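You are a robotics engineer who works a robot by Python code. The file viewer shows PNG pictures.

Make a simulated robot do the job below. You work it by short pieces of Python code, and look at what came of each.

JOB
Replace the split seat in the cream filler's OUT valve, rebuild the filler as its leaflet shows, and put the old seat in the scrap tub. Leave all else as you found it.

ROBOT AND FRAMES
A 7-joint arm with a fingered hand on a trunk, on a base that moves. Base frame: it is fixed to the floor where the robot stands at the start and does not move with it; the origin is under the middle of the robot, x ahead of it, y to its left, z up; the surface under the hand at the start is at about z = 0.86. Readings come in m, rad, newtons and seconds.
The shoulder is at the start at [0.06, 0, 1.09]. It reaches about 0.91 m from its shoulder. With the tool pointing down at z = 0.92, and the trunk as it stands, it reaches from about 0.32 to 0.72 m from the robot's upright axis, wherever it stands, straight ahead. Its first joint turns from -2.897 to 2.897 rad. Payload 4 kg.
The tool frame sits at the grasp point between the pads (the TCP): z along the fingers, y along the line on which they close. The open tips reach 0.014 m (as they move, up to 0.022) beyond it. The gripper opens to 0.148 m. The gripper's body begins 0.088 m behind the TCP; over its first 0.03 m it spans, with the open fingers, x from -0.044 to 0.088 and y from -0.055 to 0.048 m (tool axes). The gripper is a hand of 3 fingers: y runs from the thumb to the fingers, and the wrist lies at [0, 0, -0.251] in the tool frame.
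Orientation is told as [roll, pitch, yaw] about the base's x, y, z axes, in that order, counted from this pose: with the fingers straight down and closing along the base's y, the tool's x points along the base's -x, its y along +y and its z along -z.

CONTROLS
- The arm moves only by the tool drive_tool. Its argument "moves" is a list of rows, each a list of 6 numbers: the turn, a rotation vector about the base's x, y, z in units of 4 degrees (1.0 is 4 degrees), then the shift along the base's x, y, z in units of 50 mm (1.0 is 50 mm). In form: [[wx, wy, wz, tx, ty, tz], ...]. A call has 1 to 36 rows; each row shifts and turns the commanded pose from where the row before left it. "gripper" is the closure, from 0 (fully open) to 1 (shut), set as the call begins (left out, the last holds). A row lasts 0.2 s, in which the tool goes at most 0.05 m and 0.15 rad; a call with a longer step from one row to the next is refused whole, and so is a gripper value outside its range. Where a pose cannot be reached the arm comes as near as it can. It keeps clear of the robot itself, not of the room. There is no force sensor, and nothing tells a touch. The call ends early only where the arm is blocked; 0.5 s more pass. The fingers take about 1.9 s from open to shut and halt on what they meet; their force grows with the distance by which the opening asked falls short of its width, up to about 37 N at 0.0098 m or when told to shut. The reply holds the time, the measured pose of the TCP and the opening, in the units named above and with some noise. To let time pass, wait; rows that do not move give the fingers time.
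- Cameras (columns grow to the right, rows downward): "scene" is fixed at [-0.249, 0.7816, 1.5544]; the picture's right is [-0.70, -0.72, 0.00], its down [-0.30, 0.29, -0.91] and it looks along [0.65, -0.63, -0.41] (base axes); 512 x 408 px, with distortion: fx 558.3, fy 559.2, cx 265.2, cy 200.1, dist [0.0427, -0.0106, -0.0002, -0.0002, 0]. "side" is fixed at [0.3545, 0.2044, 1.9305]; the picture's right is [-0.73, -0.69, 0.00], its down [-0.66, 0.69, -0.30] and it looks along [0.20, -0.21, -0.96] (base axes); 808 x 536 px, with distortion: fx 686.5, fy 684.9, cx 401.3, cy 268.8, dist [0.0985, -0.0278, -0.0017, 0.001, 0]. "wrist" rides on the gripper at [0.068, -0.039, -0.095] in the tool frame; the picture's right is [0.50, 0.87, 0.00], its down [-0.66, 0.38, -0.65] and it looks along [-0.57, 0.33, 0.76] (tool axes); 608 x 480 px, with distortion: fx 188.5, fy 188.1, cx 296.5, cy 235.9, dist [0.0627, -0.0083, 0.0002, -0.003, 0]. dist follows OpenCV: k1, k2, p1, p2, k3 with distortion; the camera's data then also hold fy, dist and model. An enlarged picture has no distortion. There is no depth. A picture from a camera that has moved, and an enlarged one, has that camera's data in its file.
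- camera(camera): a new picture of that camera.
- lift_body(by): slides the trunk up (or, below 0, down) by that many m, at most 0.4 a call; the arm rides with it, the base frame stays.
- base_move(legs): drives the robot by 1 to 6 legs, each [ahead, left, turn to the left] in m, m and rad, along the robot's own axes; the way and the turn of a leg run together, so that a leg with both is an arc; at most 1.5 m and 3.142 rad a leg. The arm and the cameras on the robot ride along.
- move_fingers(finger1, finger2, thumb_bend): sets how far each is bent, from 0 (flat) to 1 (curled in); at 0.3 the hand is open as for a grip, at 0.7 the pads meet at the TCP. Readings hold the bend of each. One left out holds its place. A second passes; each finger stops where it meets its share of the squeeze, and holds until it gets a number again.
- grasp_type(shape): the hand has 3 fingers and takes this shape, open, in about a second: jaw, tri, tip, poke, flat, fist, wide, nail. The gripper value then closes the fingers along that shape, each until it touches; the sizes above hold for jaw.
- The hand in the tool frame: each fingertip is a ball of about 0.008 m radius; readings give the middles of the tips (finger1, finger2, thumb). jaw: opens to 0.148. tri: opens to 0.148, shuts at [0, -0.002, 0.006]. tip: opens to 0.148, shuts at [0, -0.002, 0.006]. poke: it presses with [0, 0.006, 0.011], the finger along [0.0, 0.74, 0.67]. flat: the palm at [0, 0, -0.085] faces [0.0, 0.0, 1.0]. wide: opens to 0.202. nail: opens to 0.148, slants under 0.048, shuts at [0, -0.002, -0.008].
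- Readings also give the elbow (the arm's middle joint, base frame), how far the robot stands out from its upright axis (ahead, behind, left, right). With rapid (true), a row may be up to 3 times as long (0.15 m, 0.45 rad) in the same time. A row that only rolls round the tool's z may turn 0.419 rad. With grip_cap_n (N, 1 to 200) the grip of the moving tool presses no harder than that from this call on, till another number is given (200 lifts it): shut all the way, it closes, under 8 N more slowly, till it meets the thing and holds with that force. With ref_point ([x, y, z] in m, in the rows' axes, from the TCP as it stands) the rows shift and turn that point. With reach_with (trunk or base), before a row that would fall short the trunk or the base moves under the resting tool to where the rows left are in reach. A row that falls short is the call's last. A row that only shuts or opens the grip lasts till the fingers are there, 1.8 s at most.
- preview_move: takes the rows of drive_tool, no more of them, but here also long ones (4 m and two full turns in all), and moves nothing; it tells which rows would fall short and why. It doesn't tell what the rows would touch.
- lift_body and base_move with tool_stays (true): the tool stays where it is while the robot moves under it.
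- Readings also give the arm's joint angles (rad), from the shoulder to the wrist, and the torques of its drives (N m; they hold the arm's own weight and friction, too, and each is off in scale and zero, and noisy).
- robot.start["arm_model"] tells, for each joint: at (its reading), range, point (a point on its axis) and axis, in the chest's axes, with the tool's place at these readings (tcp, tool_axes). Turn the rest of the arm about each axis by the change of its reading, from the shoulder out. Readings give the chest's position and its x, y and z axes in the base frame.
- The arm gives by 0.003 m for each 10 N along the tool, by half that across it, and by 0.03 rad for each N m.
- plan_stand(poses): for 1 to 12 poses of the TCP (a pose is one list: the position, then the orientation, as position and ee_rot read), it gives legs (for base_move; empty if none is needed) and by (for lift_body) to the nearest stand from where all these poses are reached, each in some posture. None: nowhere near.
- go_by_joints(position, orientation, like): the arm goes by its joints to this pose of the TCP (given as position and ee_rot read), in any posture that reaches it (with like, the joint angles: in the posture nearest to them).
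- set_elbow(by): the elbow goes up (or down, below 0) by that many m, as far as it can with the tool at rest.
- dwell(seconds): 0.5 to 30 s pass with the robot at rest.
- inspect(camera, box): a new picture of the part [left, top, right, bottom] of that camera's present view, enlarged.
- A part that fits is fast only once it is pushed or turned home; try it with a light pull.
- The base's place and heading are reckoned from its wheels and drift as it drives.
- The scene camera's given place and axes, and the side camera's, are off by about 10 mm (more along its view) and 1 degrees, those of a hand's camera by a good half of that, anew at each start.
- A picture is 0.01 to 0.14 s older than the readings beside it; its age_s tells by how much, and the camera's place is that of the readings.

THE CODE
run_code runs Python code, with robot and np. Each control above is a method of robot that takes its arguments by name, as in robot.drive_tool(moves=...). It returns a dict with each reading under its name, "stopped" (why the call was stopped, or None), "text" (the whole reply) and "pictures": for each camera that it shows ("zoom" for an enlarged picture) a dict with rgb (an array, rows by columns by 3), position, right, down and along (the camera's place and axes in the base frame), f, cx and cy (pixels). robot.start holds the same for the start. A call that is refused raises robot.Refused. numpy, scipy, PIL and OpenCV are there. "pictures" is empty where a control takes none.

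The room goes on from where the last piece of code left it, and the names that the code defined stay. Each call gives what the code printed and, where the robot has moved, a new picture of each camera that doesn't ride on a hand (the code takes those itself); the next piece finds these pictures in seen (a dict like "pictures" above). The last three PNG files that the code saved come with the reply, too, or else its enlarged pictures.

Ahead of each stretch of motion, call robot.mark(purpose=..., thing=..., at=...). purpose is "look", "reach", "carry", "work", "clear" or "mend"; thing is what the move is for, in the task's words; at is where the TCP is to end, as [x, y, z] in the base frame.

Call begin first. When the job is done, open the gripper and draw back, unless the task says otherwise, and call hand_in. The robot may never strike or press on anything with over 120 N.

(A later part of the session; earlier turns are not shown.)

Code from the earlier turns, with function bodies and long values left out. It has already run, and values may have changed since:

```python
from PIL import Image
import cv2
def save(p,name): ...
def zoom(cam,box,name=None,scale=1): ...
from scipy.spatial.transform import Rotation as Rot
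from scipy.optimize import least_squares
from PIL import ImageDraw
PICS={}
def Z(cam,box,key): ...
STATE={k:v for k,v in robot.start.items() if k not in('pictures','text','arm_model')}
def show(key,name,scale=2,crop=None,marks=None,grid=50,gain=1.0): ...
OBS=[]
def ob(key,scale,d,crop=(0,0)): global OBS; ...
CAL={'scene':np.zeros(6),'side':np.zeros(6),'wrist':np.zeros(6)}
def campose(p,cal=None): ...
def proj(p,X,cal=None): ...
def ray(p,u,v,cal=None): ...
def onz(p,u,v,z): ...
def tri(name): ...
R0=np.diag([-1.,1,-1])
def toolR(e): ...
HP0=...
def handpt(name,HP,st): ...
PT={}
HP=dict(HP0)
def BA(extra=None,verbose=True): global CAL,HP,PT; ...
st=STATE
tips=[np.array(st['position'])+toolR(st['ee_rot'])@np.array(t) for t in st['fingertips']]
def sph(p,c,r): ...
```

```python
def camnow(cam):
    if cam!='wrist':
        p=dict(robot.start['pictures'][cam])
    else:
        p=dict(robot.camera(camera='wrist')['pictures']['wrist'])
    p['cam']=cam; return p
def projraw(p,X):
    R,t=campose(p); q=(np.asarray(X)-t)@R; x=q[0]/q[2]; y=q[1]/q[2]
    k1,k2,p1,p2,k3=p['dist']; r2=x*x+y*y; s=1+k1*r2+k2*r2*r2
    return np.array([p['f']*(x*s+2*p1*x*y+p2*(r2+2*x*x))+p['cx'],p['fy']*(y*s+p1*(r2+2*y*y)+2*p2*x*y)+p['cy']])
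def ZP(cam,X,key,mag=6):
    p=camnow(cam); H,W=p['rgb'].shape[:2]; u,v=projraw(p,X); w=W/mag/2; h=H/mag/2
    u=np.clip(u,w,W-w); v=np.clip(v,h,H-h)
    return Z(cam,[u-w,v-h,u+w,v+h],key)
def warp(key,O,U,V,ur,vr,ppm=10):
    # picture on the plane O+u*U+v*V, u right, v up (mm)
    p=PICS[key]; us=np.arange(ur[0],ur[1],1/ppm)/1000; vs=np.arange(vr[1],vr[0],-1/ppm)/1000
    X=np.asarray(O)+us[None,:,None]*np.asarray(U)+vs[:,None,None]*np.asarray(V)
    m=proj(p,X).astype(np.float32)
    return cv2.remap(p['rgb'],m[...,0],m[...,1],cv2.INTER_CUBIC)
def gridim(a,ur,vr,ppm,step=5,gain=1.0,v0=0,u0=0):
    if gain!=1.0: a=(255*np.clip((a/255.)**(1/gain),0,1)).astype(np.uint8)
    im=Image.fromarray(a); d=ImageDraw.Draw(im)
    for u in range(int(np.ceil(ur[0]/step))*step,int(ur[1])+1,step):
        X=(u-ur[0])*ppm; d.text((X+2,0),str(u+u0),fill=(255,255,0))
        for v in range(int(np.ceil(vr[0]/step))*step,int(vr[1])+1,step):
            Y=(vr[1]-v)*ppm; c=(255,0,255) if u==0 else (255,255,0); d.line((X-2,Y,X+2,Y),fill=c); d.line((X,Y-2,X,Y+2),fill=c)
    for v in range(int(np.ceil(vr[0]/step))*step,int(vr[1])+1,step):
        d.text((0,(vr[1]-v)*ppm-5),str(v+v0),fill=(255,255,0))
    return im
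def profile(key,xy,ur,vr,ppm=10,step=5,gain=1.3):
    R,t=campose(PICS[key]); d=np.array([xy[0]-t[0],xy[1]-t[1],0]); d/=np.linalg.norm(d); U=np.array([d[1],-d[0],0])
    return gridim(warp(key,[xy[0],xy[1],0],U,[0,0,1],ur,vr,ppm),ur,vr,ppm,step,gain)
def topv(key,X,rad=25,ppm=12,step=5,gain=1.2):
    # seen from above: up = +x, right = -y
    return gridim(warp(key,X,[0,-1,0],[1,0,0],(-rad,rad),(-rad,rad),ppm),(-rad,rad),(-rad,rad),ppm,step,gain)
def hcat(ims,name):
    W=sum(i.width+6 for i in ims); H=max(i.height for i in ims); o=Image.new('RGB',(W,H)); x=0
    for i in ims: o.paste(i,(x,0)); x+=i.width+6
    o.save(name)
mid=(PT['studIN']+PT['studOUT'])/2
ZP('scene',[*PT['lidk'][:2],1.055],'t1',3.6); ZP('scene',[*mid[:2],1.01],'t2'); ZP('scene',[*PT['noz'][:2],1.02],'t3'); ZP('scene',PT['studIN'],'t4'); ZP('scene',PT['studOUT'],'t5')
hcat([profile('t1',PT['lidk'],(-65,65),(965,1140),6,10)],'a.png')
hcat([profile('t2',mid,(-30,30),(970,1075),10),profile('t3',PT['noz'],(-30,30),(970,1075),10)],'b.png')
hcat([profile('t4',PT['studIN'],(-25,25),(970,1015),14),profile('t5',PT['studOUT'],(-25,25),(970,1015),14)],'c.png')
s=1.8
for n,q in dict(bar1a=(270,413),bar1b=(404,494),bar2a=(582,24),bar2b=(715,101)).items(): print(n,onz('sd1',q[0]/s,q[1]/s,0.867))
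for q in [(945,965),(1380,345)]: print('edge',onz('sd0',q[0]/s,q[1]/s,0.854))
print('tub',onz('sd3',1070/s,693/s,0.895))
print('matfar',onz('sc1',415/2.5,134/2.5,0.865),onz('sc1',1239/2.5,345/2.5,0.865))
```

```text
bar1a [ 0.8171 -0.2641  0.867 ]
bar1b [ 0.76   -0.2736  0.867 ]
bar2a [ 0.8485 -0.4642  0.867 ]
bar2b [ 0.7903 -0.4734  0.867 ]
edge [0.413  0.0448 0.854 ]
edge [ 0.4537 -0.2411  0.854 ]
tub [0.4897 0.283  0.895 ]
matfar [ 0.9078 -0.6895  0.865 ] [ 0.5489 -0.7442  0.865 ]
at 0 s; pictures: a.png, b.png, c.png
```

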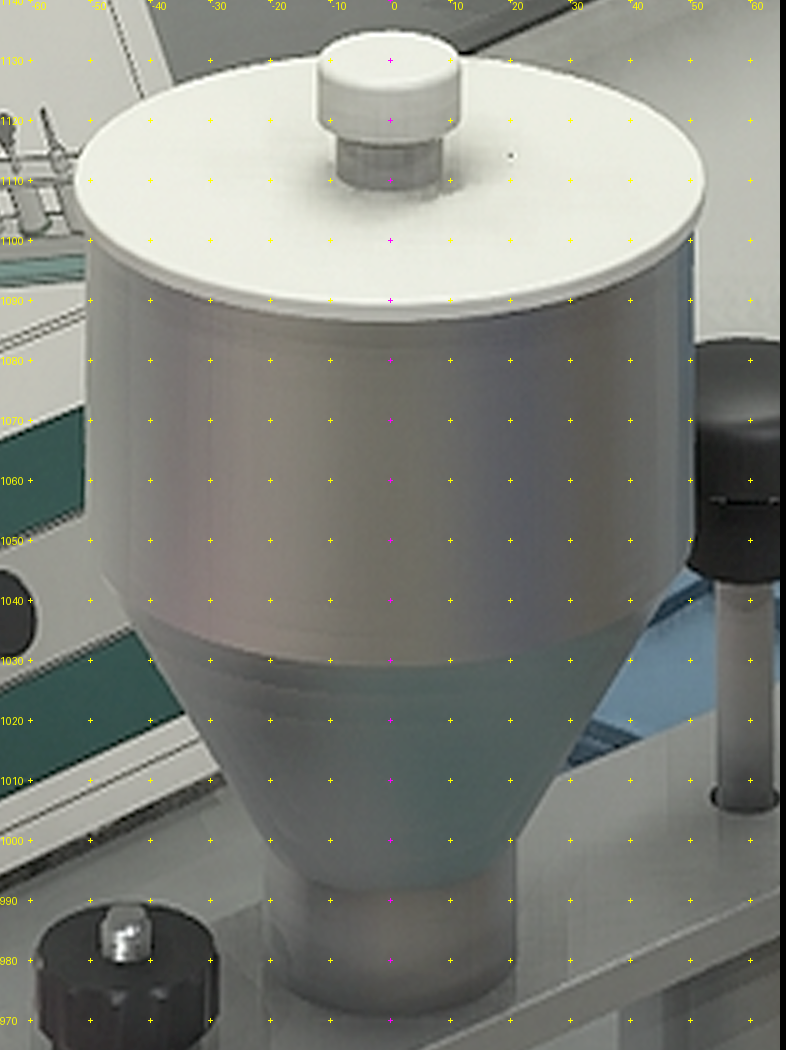

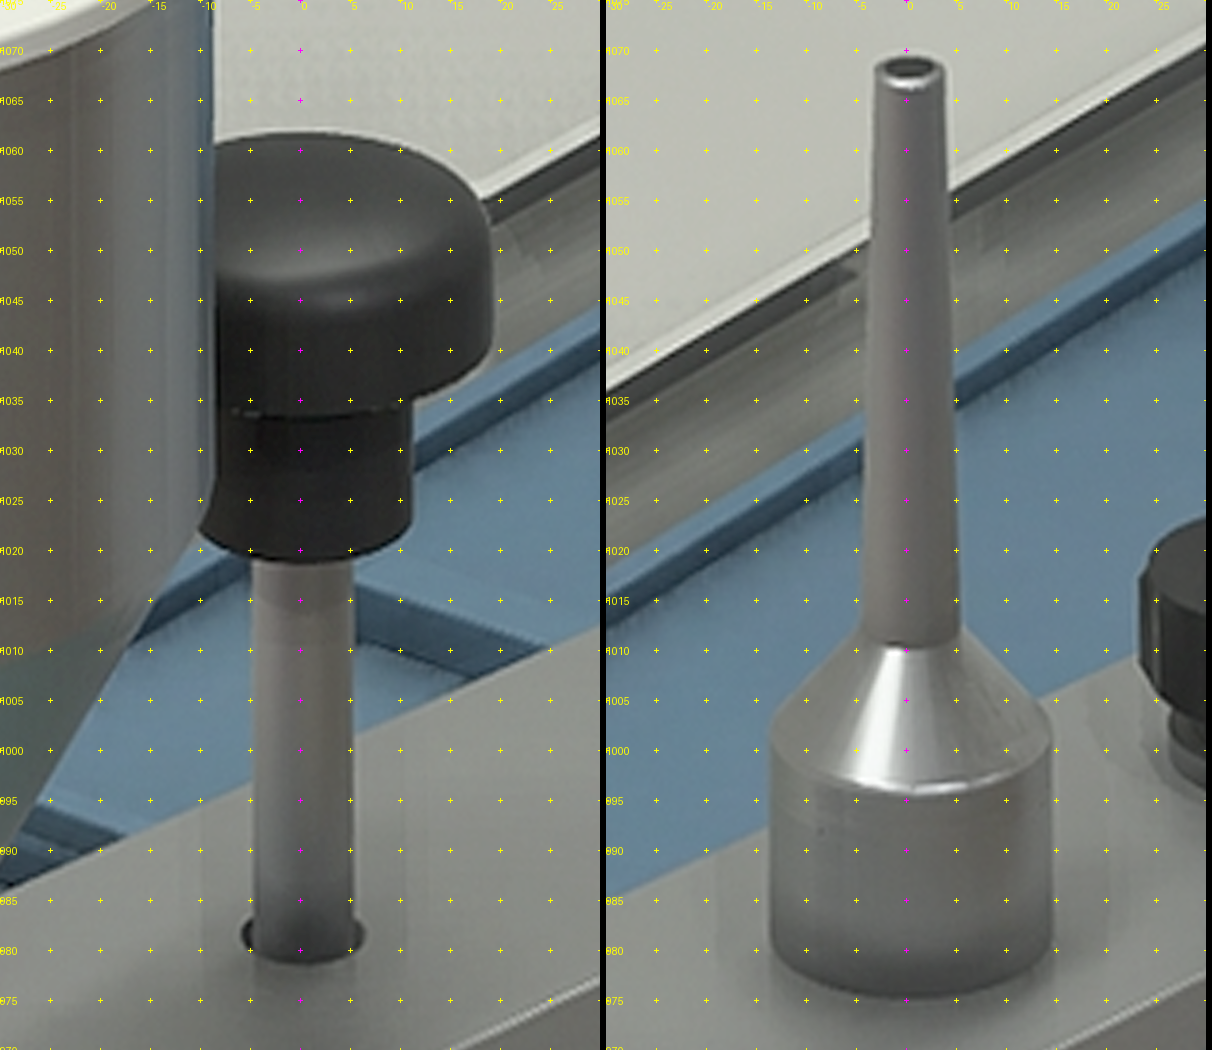

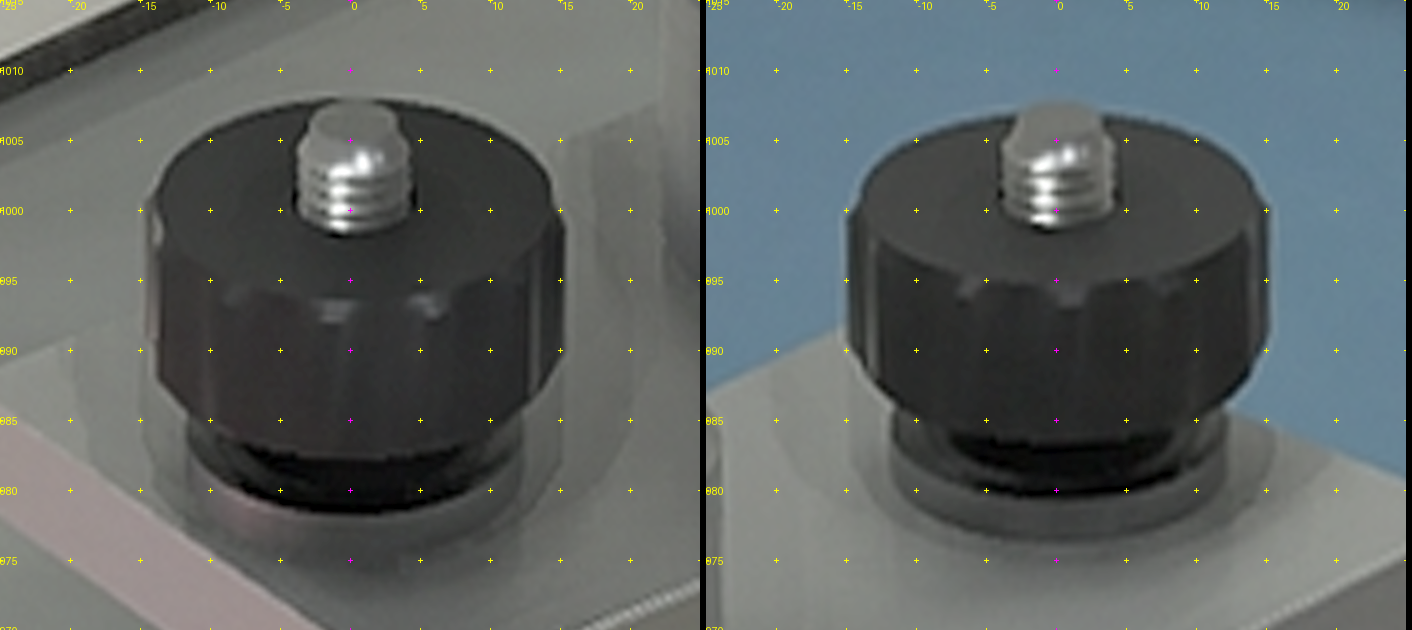

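```python
Z('side',[400,300,808,536],'sd4'); Z('scene',[240,230,512,408],'sc4'); Z('wrist',[240,0,520,130],'w4')
show('sd4','a.png',1.5);show('sc4','b.png',2);show('w4','c.png',2)
poses=[[0.59,0.109,1.0,0,0,0],[0.589,0.053,1.2,0,0,0],[0.587,-0.109,0.91,0,0,0],[0.804,-0.369,0.88,0,0,0],[0.804,-0.369,1.08,0,0,0],[0.576,-0.579,0.875,0,0,0],[0.49,0.283,0.92,0,0,0],[0.541,-0.349,0.87,0,0,0],[0.70,-0.5,0.97,0,0,0]]
r=robot.plan_stand(poses=poses); print(r['text'])
```

```text
legs: [[0.225, -0.225, 0.0]]
by: 0.0
at 0 s; pictures: scene, side, a.png, b.png, c.png
```

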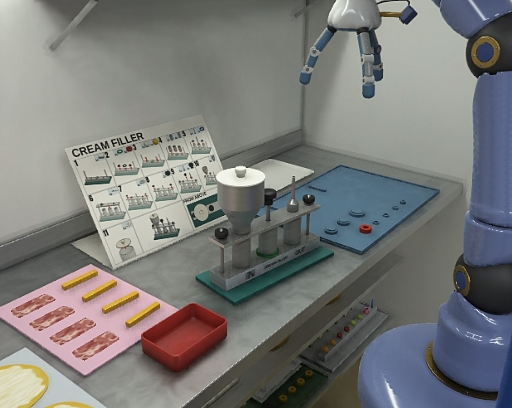

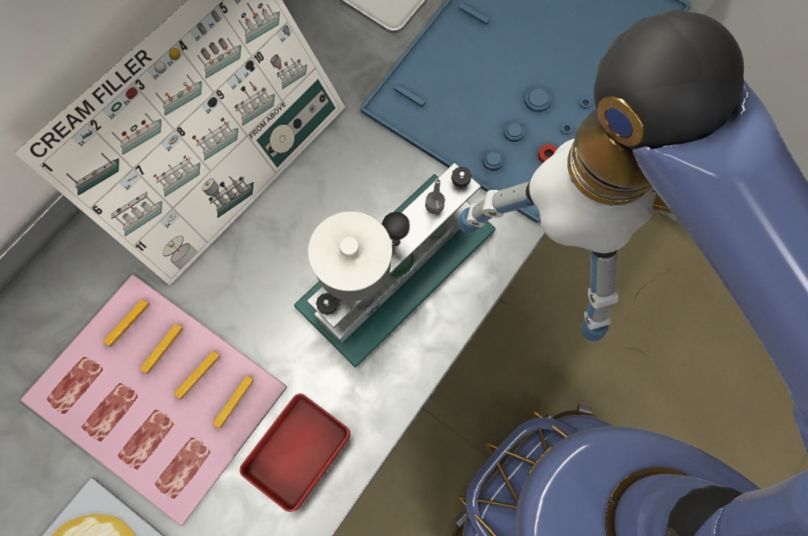

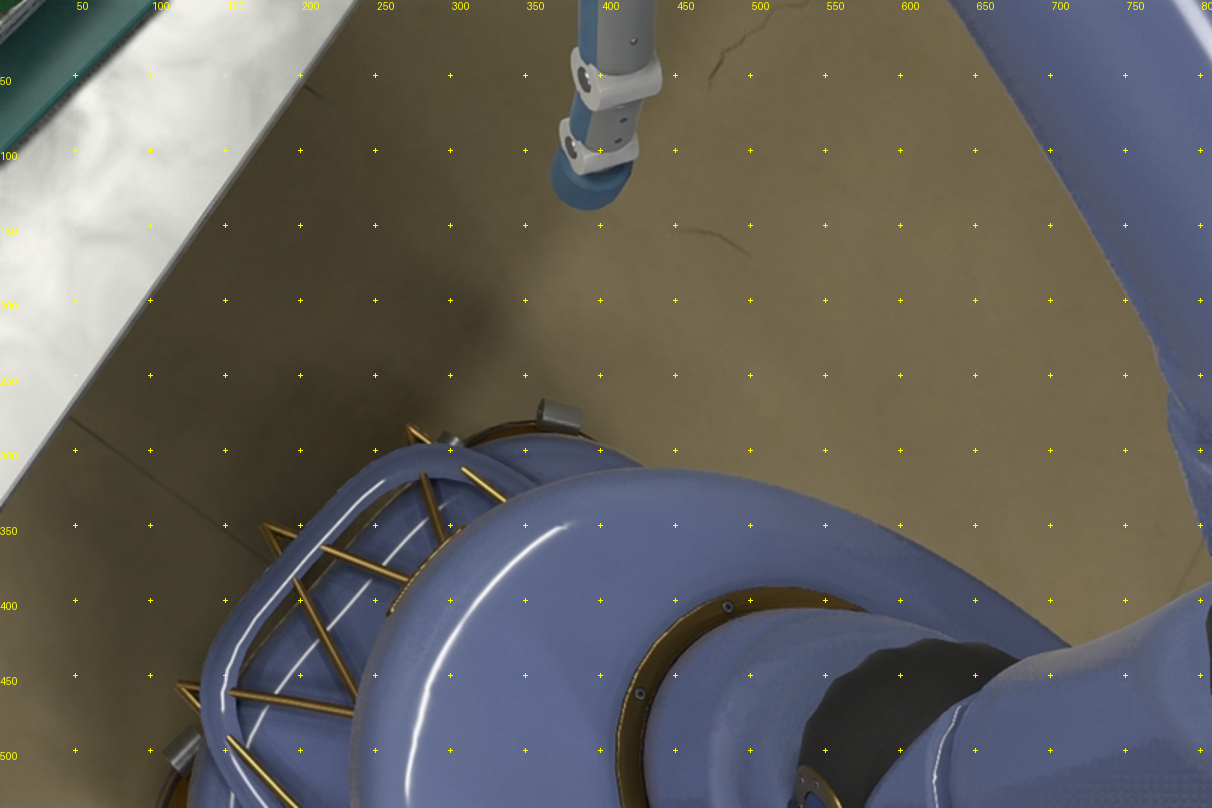

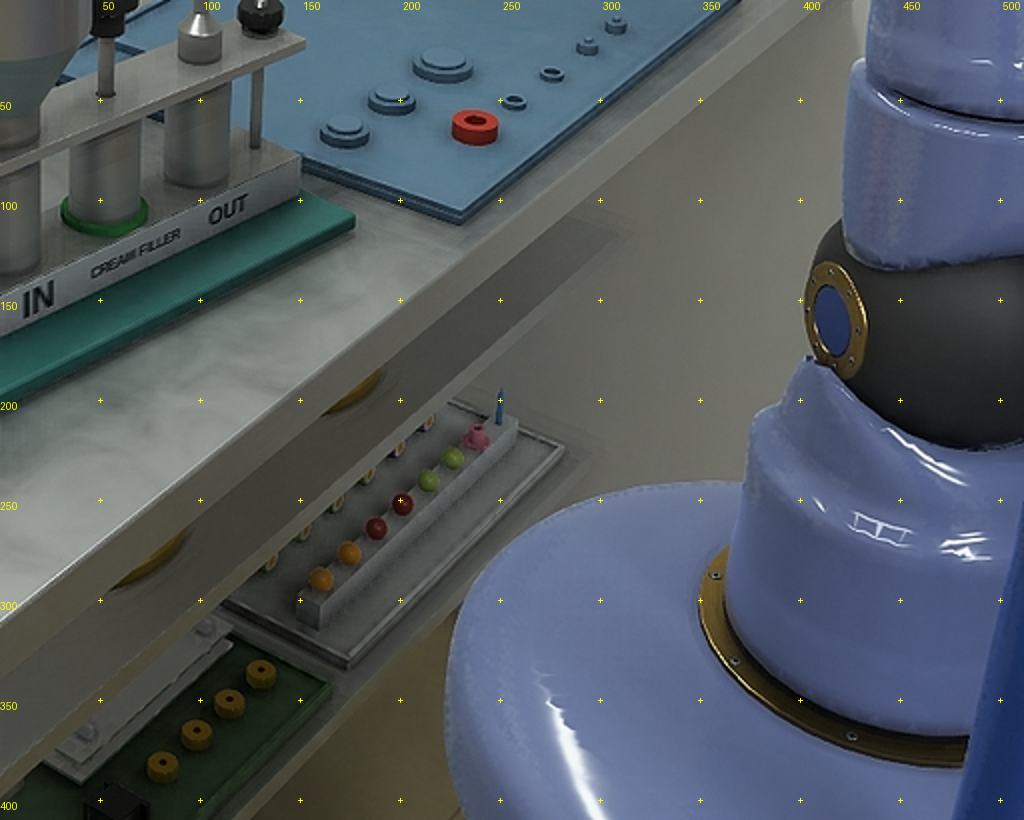

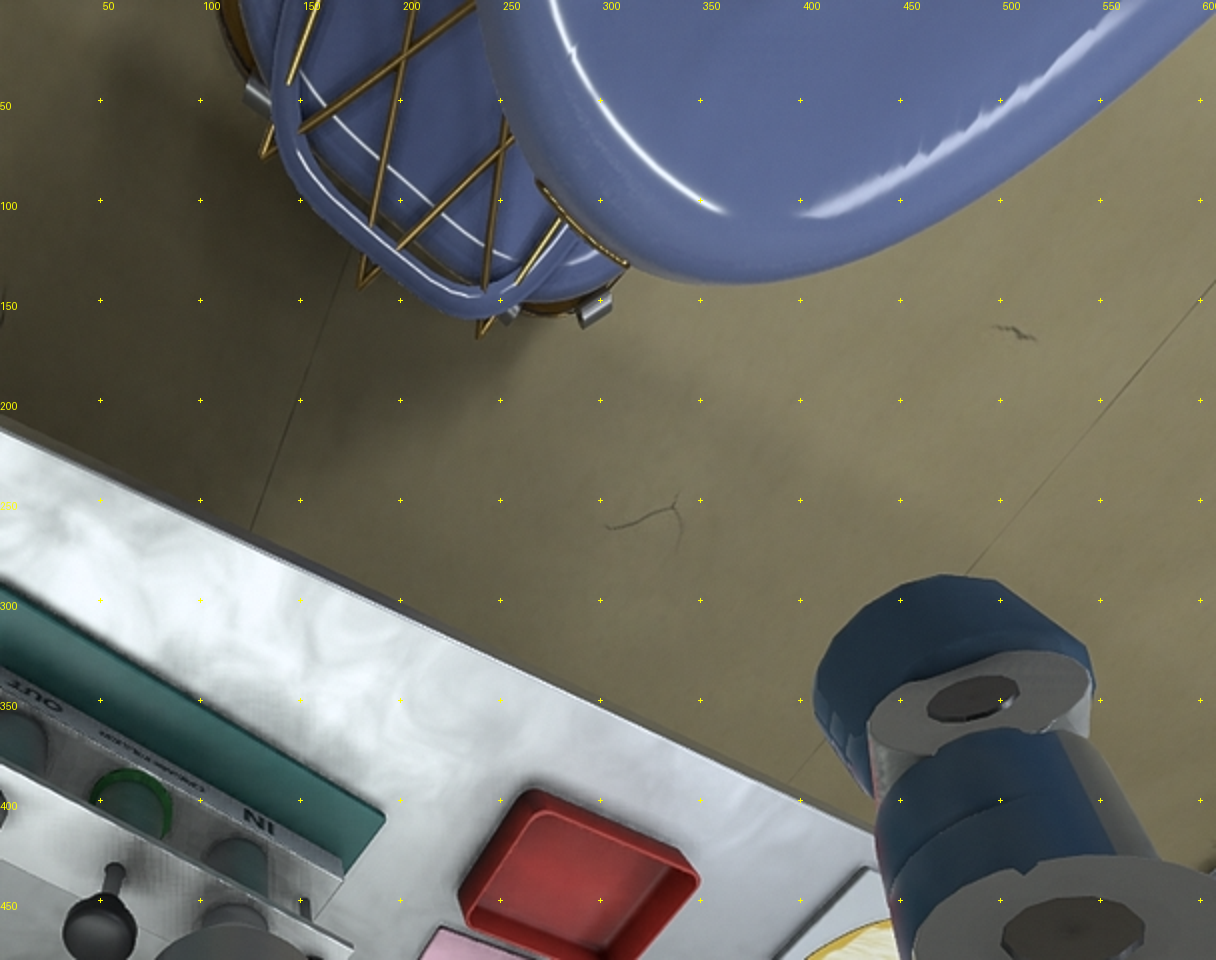

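```python
def tri2(k1,q1,s1,k2,q2,s2):
    A=np.zeros((3,3));b=np.zeros(3);rs=[]
    for k,q,s in((k1,q1,s1),(k2,q2,s2)):
        t,d=ray(k,q[0]/s,q[1]/s); M=np.eye(3)-np.outer(d,d); A+=M;b+=M@t; rs.append((M,t))
    X=np.linalg.solve(A,b); return X,np.linalg.norm(rs[0][0]@(X-rs[0][1]))
for a,b in [((408,425),(262,157)),((263,525),(360,288)),((178,685),(479,337)),((560,415),(258,95)),((183,750),(595,310))]:
    print(tri2('sd4',a,1.5,'w4',b,2))
for z in (0.75,0.8,0.85):
    print(z,[onz('sd4',q[0]/1.5,q[1]/1.5,z)[:2] for q in [(352,780),(370,650),(440,555),(530,490),(650,467),(850,520),(1070,645)]])
for z in (0.75,0.8,0.85):
    print(z,[onz('sc4',q[0]/2,q[1]/2,z)[:2] for q in [(445,700),(480,570),(560,515),(700,482)]])
# reach from the present stand, as a model for other stands
def pv(target,frm=None):
    d=(np.array(target)-np.array(STATE['position']))/0.05
    r=robot.preview_move(moves=[[0,0,0,*map(float,d)]]); return r['text']
for rr in (0.66,0.69,0.71,0.73):
    for z in (0.88,1.08,1.2): print(rr,z,pv([rr,0,z])[:150].replace('\n',' | '))
```

```text
(array([ 0.2343, -0.1325,  0.2502]), np.float64(0.00038142724687718774))
(array([0.2647, 0.0027, 0.2454]), np.float64(0.00025776026006570785))
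(array([0.2323, 0.1352, 0.2385]), np.float64(3.75937094571809e-05))
(array([ 0.2156, -0.1347,  0.5878]), np.float64(0.022776533303641915))
(array([0.2029, 0.1699, 0.4642]), np.float64(0.01591626031990684))
0.75 [array([0.1705, 0.13  ]), array([0.2063, 0.0742]), array([0.2112, 0.0108]), array([ 0.198 , -0.0495]), array([ 0.1584, -0.1046]), array([ 0.0622, -0.158 ]), array([-0.0621, -0.1875])]
0.8 [array([0.1781, 0.1335]), array([0.2125, 0.0801]), array([0.2171, 0.0194]), array([ 0.2045, -0.0384]), array([ 0.1666, -0.0912]), array([ 0.0745, -0.1423]), array([-0.0446, -0.1705])]
0.85 [array([0.1858, 0.137 ]), array([0.2186, 0.0859]), array([0.2231, 0.0279]), array([ 0.211 , -0.0273]), array([ 0.1748, -0.0777]), array([ 0.0867, -0.1266]), array([-0.027 , -0.1535])]
0.75 [array([0.2671, 0.0219]), array([ 0.3206, -0.08  ]), array([ 0.319 , -0.1579]), array([ 0.2788, -0.25  ])]
0.8 [array([0.2352, 0.0693]), array([ 0.2853, -0.0263]), array([ 0.2838, -0.0993]), array([ 0.2462, -0.1856])]
0.85 [array([0.2032, 0.1166]), array([0.25  , 0.0275]), array([ 0.2486, -0.0407]), array([ 0.2135, -0.1213])]
0.66 0.88 every row is in reach | fingertips at the last pose, as now bent (base frame): [[0.59, 0.041, 0.874], [0.732, 0.041, 0.874], [0.661, -0.082, 0.874]]
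0.66 1.08 every row is in reach | fingertips at the last pose, as now bent (base frame): [[0.59, 0.041, 1.074], [0.732, 0.041, 1.074], [0.661, -0.082, 1.074]]
0.66 1.2 would fall short: row 1 (row 1: joint 6 at its end (1 is at the shoulder); short by 0.074 m and 0.0 rad; no clear posture reaches the last pose from h
0.69 0.88 every row is in reach | fingertips at the last pose, as now bent (base frame): [[0.62, 0.041, 0.874], [0.762, 0.041, 0.874], [0.691, -0.082, 0.874]]
0.69 1.08 would fall short: row 1 (row 1: the arm is stretched; short by 0.022 m and 0.0 rad; the last pose is in reach with the trunk moved by 0.05 m; with rea
0.69 1.2 would fall short: row 1 (row 1: joint 6 at its end (1 is at the shoulder); short by 0.125 m and 0.0 rad; no clear posture reaches the last pose from h
0.71 0.88 every row is in reach | fingertips at the last pose, as now bent (base frame): [[0.64, 0.041, 0.874], [0.782, 0.041, 0.874], [0.711, -0.082, 0.874]]
0.71 1.08 would fall short: row 1 (row 1: the arm is stretched; short by 0.062 m and 0.0 rad; no clear posture reaches the last pose from here; it does with the
0.71 1.2 would fall short: row 1 (row 1: joint 6 at its end (1 is at the shoulder); short by 0.157 m and 0.0 rad; no clear posture reaches the last pose from h
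0.73 0.88 would fall short: row 1 (row 1: the arm is stretched; short by 0.013 m and 0.0 rad; no clear posture reaches the last pose from here; it does with the
0.73 1.08 would fall short: row 1 (row 1: the arm is stretched; short by 0.096 m and 0.0 rad; no clear posture reaches the last pose from here; it does with the
0.73 1.2 would fall short: row 1 (row 1: joint 6 at its end (1 is at the shoulder); short by 0.183 m and 0.0 rad; no clear posture reaches the last pose from h
at 0 s; pictures: scene, side
```

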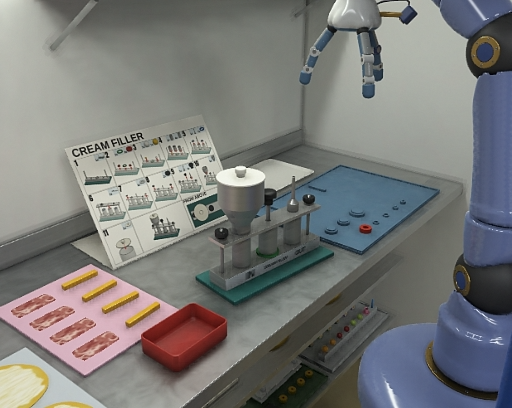

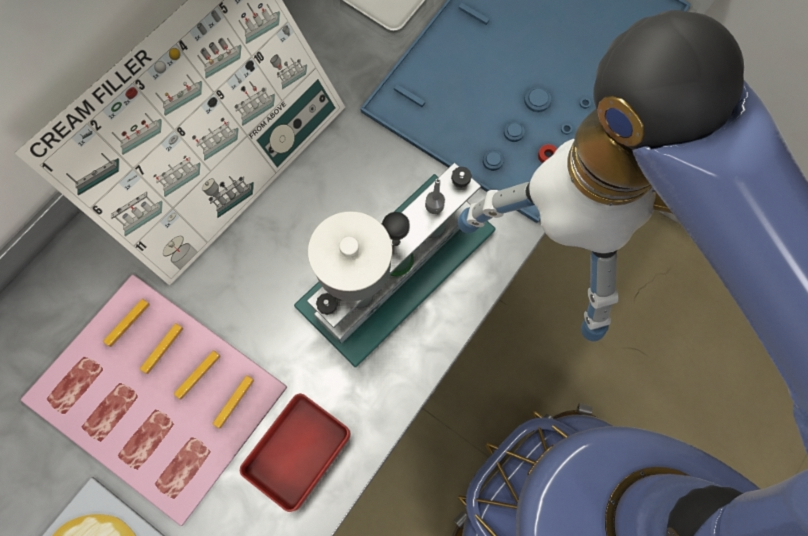

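```python
LOG=[]
def upd(r,quiet=False):
    global STATE
    STATE={k:v for k,v in r.items() if k not in('pictures','text')}
    LOG.append(STATE)
    if not quiet:
        print('t',r['time_s'],'pos',r['position'],'rot',r['ee_rot'],'w',r['gripper_width'],'stopped',r['stopped'])
        print('  tips',r['fingertips'],'bend',r['bend']); print('  q',r['joint angles'],'tq',r['joint torques'],'chest',r['chest position'])
    return r
robot.mark(purpose='reach',thing='cream filler hopper (stand at the counter)',at=[0.532,-0.244,1.335])
r=upd(robot.base_move(legs=[[0.14,-0.20,0]]))
print(r['text'])
for i in range(3):
    p=robot.camera(camera='wrist')['pictures']['wrist']; print(p['position'],p['right'],p['along'])
```

```text
t 2.2 pos [0.5347, -0.2458, 1.3357] rot [0.0, 0.001, -0.002] w 0.1479 stopped None
  tips [[0.0706, 0.0403, 0.0056], [-0.0711, 0.0408, 0.0057], [0.0001, -0.0819, 0.006]] bend [0.3, 0.3, 0.3]
  q [0.576, 0.058, 0.485, 1.112, -0.028, 1.979, -1.674] tq [0.09, -7.33, 0.32, -4.35, -0.09, -0.09, -0.05] chest [0.141, -0.2003, 1.0892]
time_s: 2.2
position: [0.5347, -0.2458, 1.3357]
ee_rot: [0.0, 0.001, -0.002]
gripper_width: 0.1479
shape: jaw
bend: [0.3, 0.3, 0.3]
fingertips: [[0.0706, 0.0403, 0.0056], [-0.0711, 0.0408, 0.0057], [0.0001, -0.0819, 0.006]]
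joint angles: [0.576, 0.058, 0.485, 1.112, -0.028, 1.979, -1.674]
joint torques: [0.09, -7.33, 0.32, -4.35, -0.09, -0.09, -0.05]
elbow: [0.252, -0.2159, 1.4262]
trunk travel left (down, up): [-0.525, 0.065]
robot x, y, heading: [0.1426, -0.2026, 0.0]
stands out: [0.476, 0.34, 0.325, 0.31]
chest position: [0.141, -0.2003, 1.0892]
chest axes: [[1.0, -0.0024, 0.0001], [0.0024, 1.0, -0.0002], [-0.0001, 0.0002, 1.0]]
[ 0.4689 -0.2844  1.4316] [-0.4986  0.8668  0.0001] [ 0.5675  0.3265 -0.7559]
[ 0.4689 -0.2844  1.4316] [-0.4986  0.8668  0.0001] [ 0.5675  0.3265 -0.7559]
[ 0.4689 -0.2844  1.4316] [-0.4986  0.8668  0.0001] [ 0.5675  0.3265 -0.7559]
at 2 s; pictures: scene, side
```

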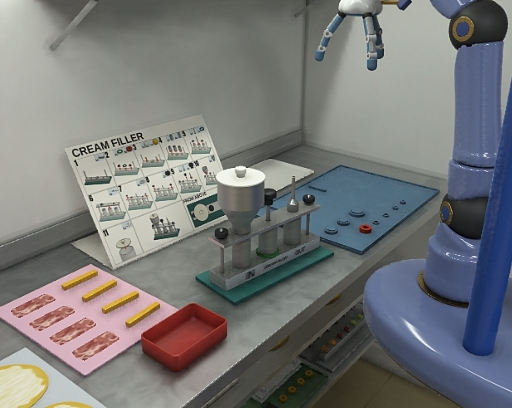

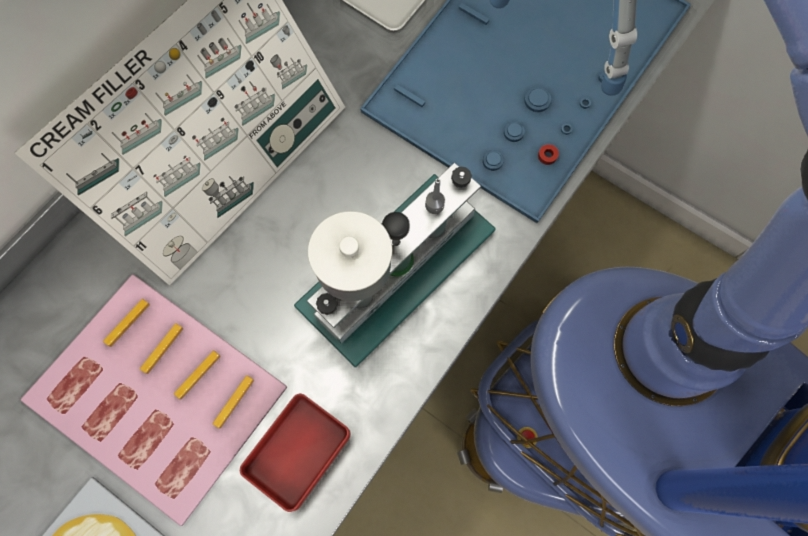

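```python
from scipy.ndimage import map_coordinates, gaussian_filter
def fitcircle(key,X,r,search=4.0,rfree=True,rs=0.6,ppm=12,arc=None,band=0.5,ret_img=True):
    # X (m), r (mm). returns the centre (m) on the plane z=X[2], radius, share of inliers, picture
    rad=int(r+search+4); a=warp(key,X,[0,-1,0],[1,0,0],(-rad,rad),(-rad,rad),ppm).astype(float)
    g=gaussian_filter(np.sqrt(a+10),(1.5,1.5,0)); gy,gx=np.gradient(g,axis=(0,1))
    th=np.radians(np.arange(0,360,4.0) if arc is None else np.arange(arc[0],arc[1],3.0)); c,s=np.cos(th),-np.sin(th)
    def rg(px,py):
        ix=np.clip(np.round(px).astype(int),0,a.shape[1]-1); iy=np.clip(np.round(py).astype(int),0,a.shape[0]-1)
        return np.linalg.norm(gx[iy,ix]*c[...,None]+gy[iy,ix]*s[...,None],axis=-1)
    o=np.arange(-search,search+.01,0.15)*ppm; best=(-1,)
    for rr in (np.arange(r-rs,r+rs+.01,0.15) if rfree else [r]):
        sc=np.sqrt(rg(rad*ppm+o[None,:,None]+rr*ppm*c+0*o[:,None,None],rad*ppm+o[:,None,None]+rr*ppm*s+0*o[None,:,None])).mean(-1)
        i,j=np.unravel_index(sc.argmax(),sc.shape)
        if sc[i,j]>best[0]: best=(sc[i,j],rad*ppm+o[j],rad*ppm+o[i],rr*ppm)
    _,cx,cy,R=best
    for it in range(2):
        ds=np.arange(-band*ppm,band*ppm+.01,0.25)
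        px=cx+(R+ds[:,None])*c; py=cy+(R+ds[:,None])*s
        G=np.sqrt(sum((map_coordinates(gx[...,k],[py,px],order=1)*c+map_coordinates(gy[...,k],[py,px],order=1)*s)**2 for k in range(3)))
        k=G.argmax(0); ok=(k>0)&(k<len(ds)-1); ex=px[k,np.arange(len(th))][ok]; ey=py[k,np.arange(len(th))][ok]
        f=lambda v:np.hypot(ex-v[0],ey-v[1])-(v[2] if rfree else r*ppm)
        sol=least_squares(f,[cx,cy,R],loss='cauchy',f_scale=0.08*ppm); cx,cy,R=sol.x
    inl=np.sum(abs(f(sol.x))<0.15*ppm)/len(th)
    C=np.array(X,float)+np.array([-(cy/ppm-rad),-(cx/ppm-rad),0])/1000
    im=Image.fromarray((255*(a/255)**0.8).astype(np.uint8)); d=ImageDraw.Draw(im)
    for t in np.radians(np.arange(0,360,10)):
        x,y=cx+R*np.cos(t),cy+R*np.sin(t); d.ellipse((x-1,y-1,x+1,y+1),fill=(255,0,255))
    d.line((cx-5,cy,cx+5,cy),fill=(255,0,255)); d.line((cx,cy-5,cx,cy+5),fill=(255,0,255))
    return C,R/ppm,inl,im
def montage(ims,name,size=300,cols=5):
    rows=(len(ims)+cols-1)//cols; o=Image.new('RGB',(size*min(cols,len(ims)),size*rows))
    for i,(lab,im) in enumerate(ims):
        im=im.resize((size,size),Image.LANCZOS); ImageDraw.Draw(im).text((3,3),lab,fill=(255,255,0)); o.paste(im,(size*(i%cols),size*(i//cols)))
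    o.save(name)
def addob(key,n,X):
    global OBS
    u,v=proj(key,X); OBS=[o for o in OBS if not(o[0]==key and o[1]==n)]; OBS.append((key,n,u,v))
RAD=dict(seat=16.5,pegA=11.5,pegB=11.5,pegC=15.5,cupA=5.7,cupB=5.7,pinA=3.3,pinB=3.3,lidtop=52.3)
PT['lidtop']=np.array([*PT['lidk'][:2],1.111])
ims=[];TMP={}
for cam,tag in(('side','sd5'),('scene','sc5'),('wrist','w5')):
    for n in RAD:
        k=tag+n; ZP(cam,PT[n],k,6 if n!='lidtop' else 5)
        try:
            C,R,inl,im=fitcircle(k,PT[n],RAD[n],search=3 if cam=='wrist' else 1.5,rs=1.0)
            print(k,(C-PT[n])*1000,round(R,2),round(inl,2)); ims.append((k,im)); TMP[k]=(n,C,inl)
        except Exception as e: print(k,e)
montage(ims,'a.png',260,6)
```

```text
sd5seat [-0.6593 -0.5237  0.    ] 16.26 0.99
sd5pegA [-0.2393 -0.2311  0.    ] 12.48 0.76
sd5pegB [-0.5376 -0.0056  0.    ] 12.49 0.76
sd5pegC [-0.4253 -0.0662  0.    ] 16.74 0.71
sd5cupA [-0.1381 -0.0927  0.    ] 6.06 1.0
sd5cupB [-0.3812 -0.1779  0.    ] 6.06 1.0
sd5pinA [-0.0221 -0.5705  0.    ] 3.19 0.43
sd5pinB [-1.3959  0.5801  0.    ] 2.34 0.56
sd5lidtop [-0.3063  0.4425  0.    ] 52.83 0.7
sc5seat [ 0.217  -1.6474  0.    ] 16.18 0.82
sc5pegA [ 0.6953 -1.1851  0.    ] 12.39 0.54
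sc5pegB [ 0.1816 -0.998   0.    ] 12.33 0.38
sc5pegC [-0.4123  0.0413  0.    ] 16.65 0.46
sc5cupA [-0.179  -0.2446  0.    ] 5.97 0.76
sc5cupB [-0.4403 -0.1666  0.    ] 5.98 0.74
sc5pinA [ 0.2039 -0.964   0.    ] 2.77 0.61
sc5pinB [-0.6917 -0.8449  0.    ] 2.29 0.39
sc5lidtop [ 0.2761 -0.0083  0.    ] 52.61 0.52
w5seat [-2.2848  1.4198  0.    ] 16.3 1.0
w5pegA [-2.1961  1.4881  0.    ] 12.3 0.68
w5pegB [-2.3067  1.8598  0.    ] 12.38 0.74
w5pegC [-2.11    1.5479  0.    ] 16.67 0.72
w5cupA [-1.6755  1.2794  0.    ] 6.1 1.0
w5cupB [-1.8461  1.2342  0.    ] 6.1 1.0
w5pinA [-1.9159  1.254   0.    ] 3.05 0.74
w5pinB [-1.4304  0.8846  0.    ] 3.08 0.81
w5lidtop [-1.5375  2.6716  0.    ] 52.7 0.73
at 2 s; pictures: a.png
```

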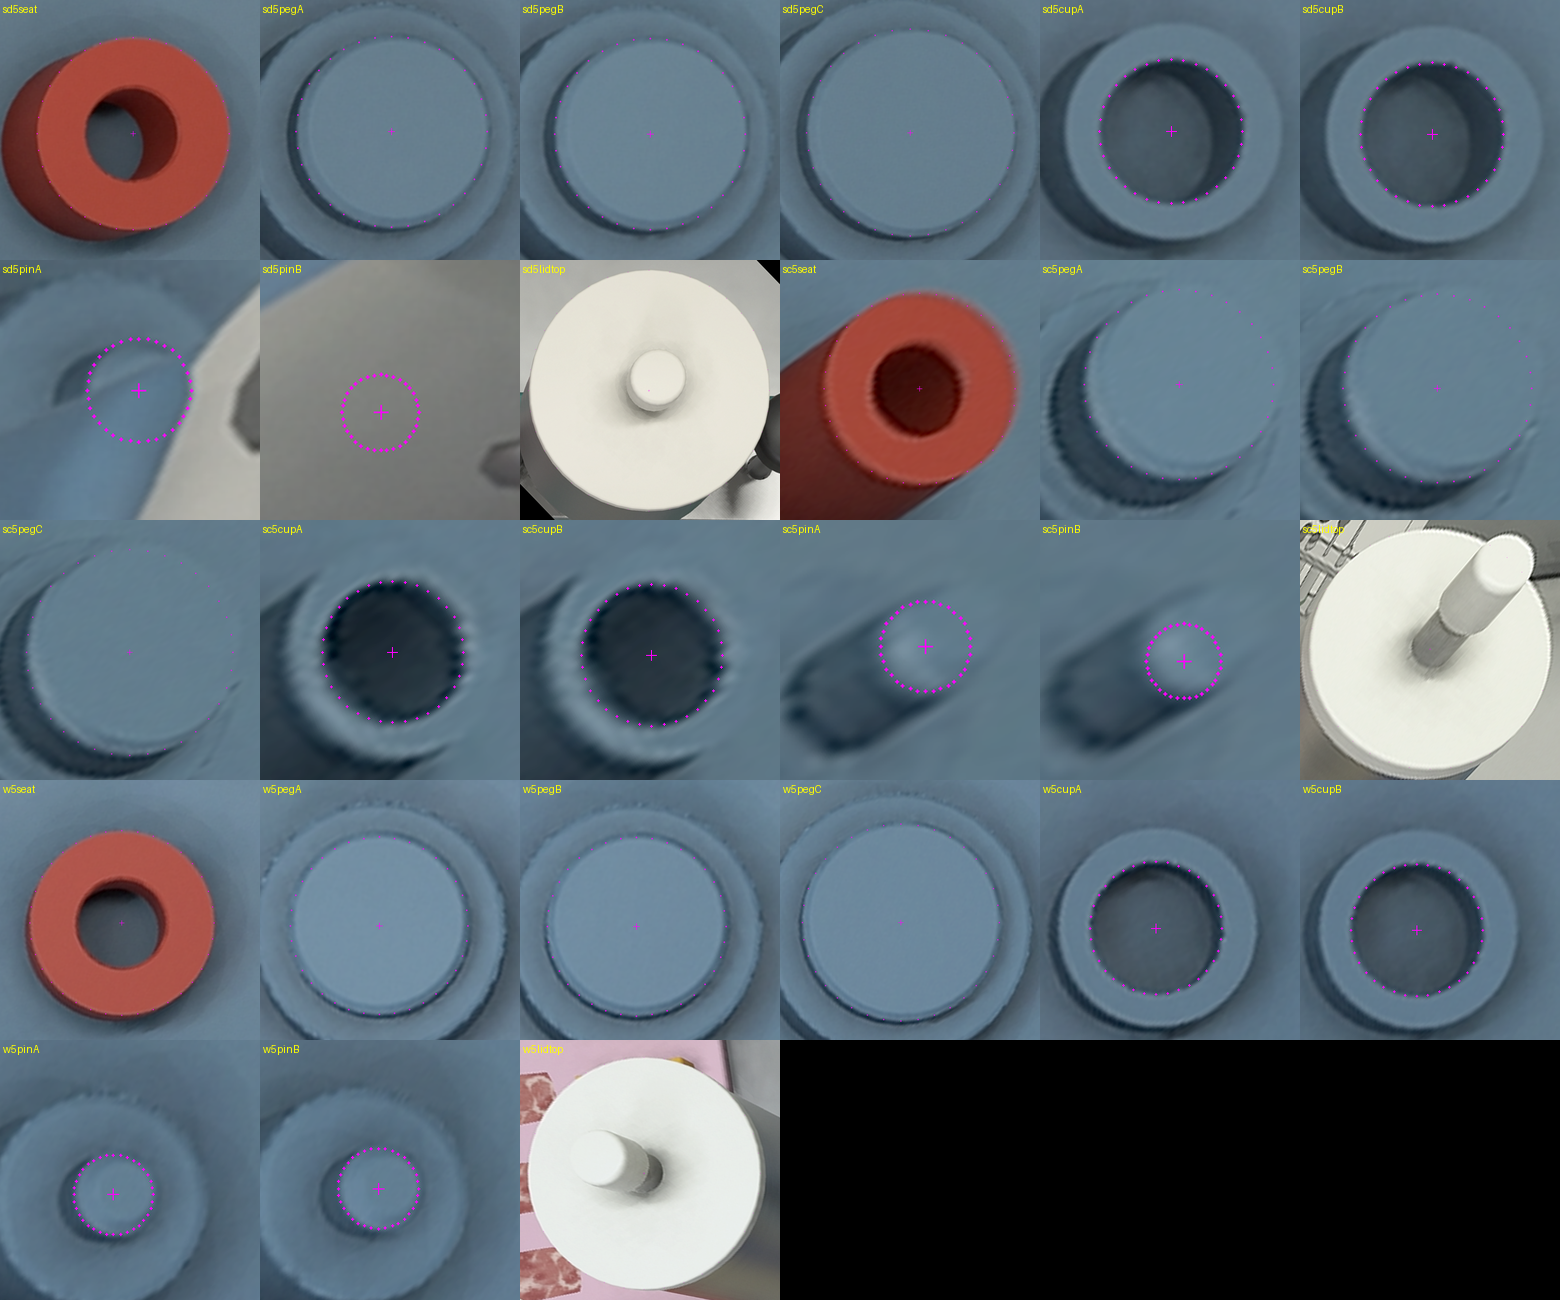

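```python
for k,(n,C,inl) in TMP.items():
    if k in('sd5pinA','sd5pinB','sc5pinA','sc5pinB','sc5pegA','sc5pegB','sc5pegC'): continue
    addob(k,n,C)
# a few pictures from this pose for later
ZP('wrist',PT['studOUT'],'w5studOUT'); ZP('wrist',PT['noz'],'w5noz'); Z('scene',[305,0,405,80],'sc5hand')
CMD=np.array([0.5347,-0.2450,1.3353]); YAW=0.0
def rounded(pts,rad):
    pts=[np.array(p,float) for p in pts]; out=[pts[0]]
    for i in range(1,len(pts)-1):
        a,b,c=pts[i-1],pts[i],pts[i+1]; la,lc=np.linalg.norm(b-a),np.linalg.norm(c-b)
        if la<1e-6 or lc<1e-6: continue
        r=rad[i-1] if hasattr(rad,'__len__') else rad
        ra=min(r,la*(0.5 if i>1 else 0.8)); rc=min(r,lc*(0.5 if i<len(pts)-2 else 0.8))
        p0=b+(a-b)/la*ra; p2=b+(c-b)/lc*rc
        for t in np.linspace(0,1,16): out.append((1-t)**2*p0+2*t*(1-t)*b+t*t*p2)
    out.append(pts[-1]); return np.array(out)
def plan(pts,yaw=None,v=0.04,v0=0.012,v1=0.008,acc=0.012,rad=0.04,span=(0,1),wmax=0.14):
    P=rounded([CMD]+list(pts),rad); s=np.r_[0,np.cumsum(np.linalg.norm(np.diff(P,axis=0),axis=1))]; L=s[-1]
    dy=0 if yaw is None else yaw-YAW
    for n in range(1,200):
        i=np.arange(n); st=np.minimum(v,np.minimum(v0+acc*i,v1+acc*i[::-1]))
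        if st.sum()<L-1e-9: continue
        fr=np.cumsum(st)/st.sum()
        # the turn is spread over a share of the way, limited per row
        w=np.clip(np.minimum(fr,span[1])-np.maximum(np.r_[0,fr[:-1]],span[0]),0,None)/(st/st.sum())
        w=w*np.minimum(1,np.minimum(i+1,n-i)/2); yw=dy*w/w.sum()
        if np.abs(yw).max()<=wmax: break
    Q=np.stack([np.interp(fr*L,s,P[:,k]) for k in range(3)],1); d=np.diff(np.vstack([CMD,Q]),axis=0)
    return [[0,0,float(np.degrees(yw[j])/4),*map(float,d[j]/0.05)] for j in range(n)]
def drive(rows,g=None,cap=None,quiet=False,**kw):
    global CMD,YAW
    for i in range(0,len(rows),36):
        part=rows[i:i+36]; a=dict(kw)
        if g is not None and i==0: a['gripper']=float(g)
        if cap is not None and i==0: a['grip_cap_n']=float(cap)
        r=robot.drive_tool(moves=part,**a); A=np.array(part).sum(0)
        CMD=CMD+A[3:]*0.05; YAW+=np.radians(A[2]*4); upd(r,quiet)
        STATE['cmd']=CMD.copy(); STATE['yaw']=YAW
        print('  cmd',CMD,round(YAW,3),'err mm',np.round((np.array(r['position'])-CMD)*1000,1))
        if r['stopped']: print(r['text']); break
    return r
def go(pts,g=None,cap=None,**kw): return drive(plan(pts,**kw),g,cap)
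robot.mark(purpose='reach',thing='hopper',at=[0.588,0.055,1.10])
r=go([[0.588,0.055,1.25],[0.588,0.055,1.165]],g=0.14,rad=0.08)
print(r['text']); print(list(r['pictures']))
p=robot.camera(camera='wrist')['pictures']['wrist']; print(p['position'],p['right'],p['along'])
Image.fromarray(p['rgb']).resize((1216,960),Image.LANCZOS).save('a.png')
ZP('scene',[0.588,0.055,1.16],'sc6',4); show('sc6','b.png',2.5)
```

```text
t 5.3 pos [0.5882, 0.0556, 1.1661] rot [0.0, 0.001, -0.002] w 0.1247 stopped None
  tips [[0.061, 0.0358, 0.006], [-0.062, 0.0365, 0.0054], [-0.0006, -0.0725, 0.0064]] bend [0.36, 0.36, 0.37]
  q [-0.077, 0.377, 0.724, 1.319, -0.246, 1.532, -0.796] tq [0.15, -12.43, 1.87, -5.08, 0.02, -0.06, -0.1] chest [0.1409, -0.2001, 1.0892]
  cmd [0.588 0.055 1.165] 0.0 err mm [0.2 0.6 1.1]
time_s: 5.3
position: [0.5882, 0.0556, 1.1661]
ee_rot: [0.0, 0.001, -0.002]
gripper_width: 0.1247
shape: jaw
bend: [0.36, 0.36, 0.37]
fingertips: [[0.061, 0.0358, 0.006], [-0.062, 0.0365, 0.0054], [-0.0006, -0.0725, 0.0064]]
joint angles: [-0.077, 0.377, 0.724, 1.319, -0.246, 1.532, -0.796]
joint torques: [0.15, -12.43, 1.87, -5.08, 0.02, -0.06, -0.1]
elbow: [0.3484, -0.1632, 1.3949]
joints allow a turn about the tool's z of: [4.014, -2.793]
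trunk travel left (down, up): [-0.525, 0.065]
robot x, y, heading: [0.1424, -0.2023, 0.0]
stands out: [0.523, 0.34, 0.325, 0.311]
chest position: [0.1409, -0.2001, 1.0892]
chest axes: [[1.0, -0.0024, -0.0001], [0.0024, 1.0, -0.0001], [0.0001, 0.0001, 1.0]]
[]
[0.5201 0.0165 1.2616] [-0.4961  0.8683 -0.0013] [ 0.5678  0.3231 -0.7571]
at 5 s; pictures: scene, side, a.png, b.png
```

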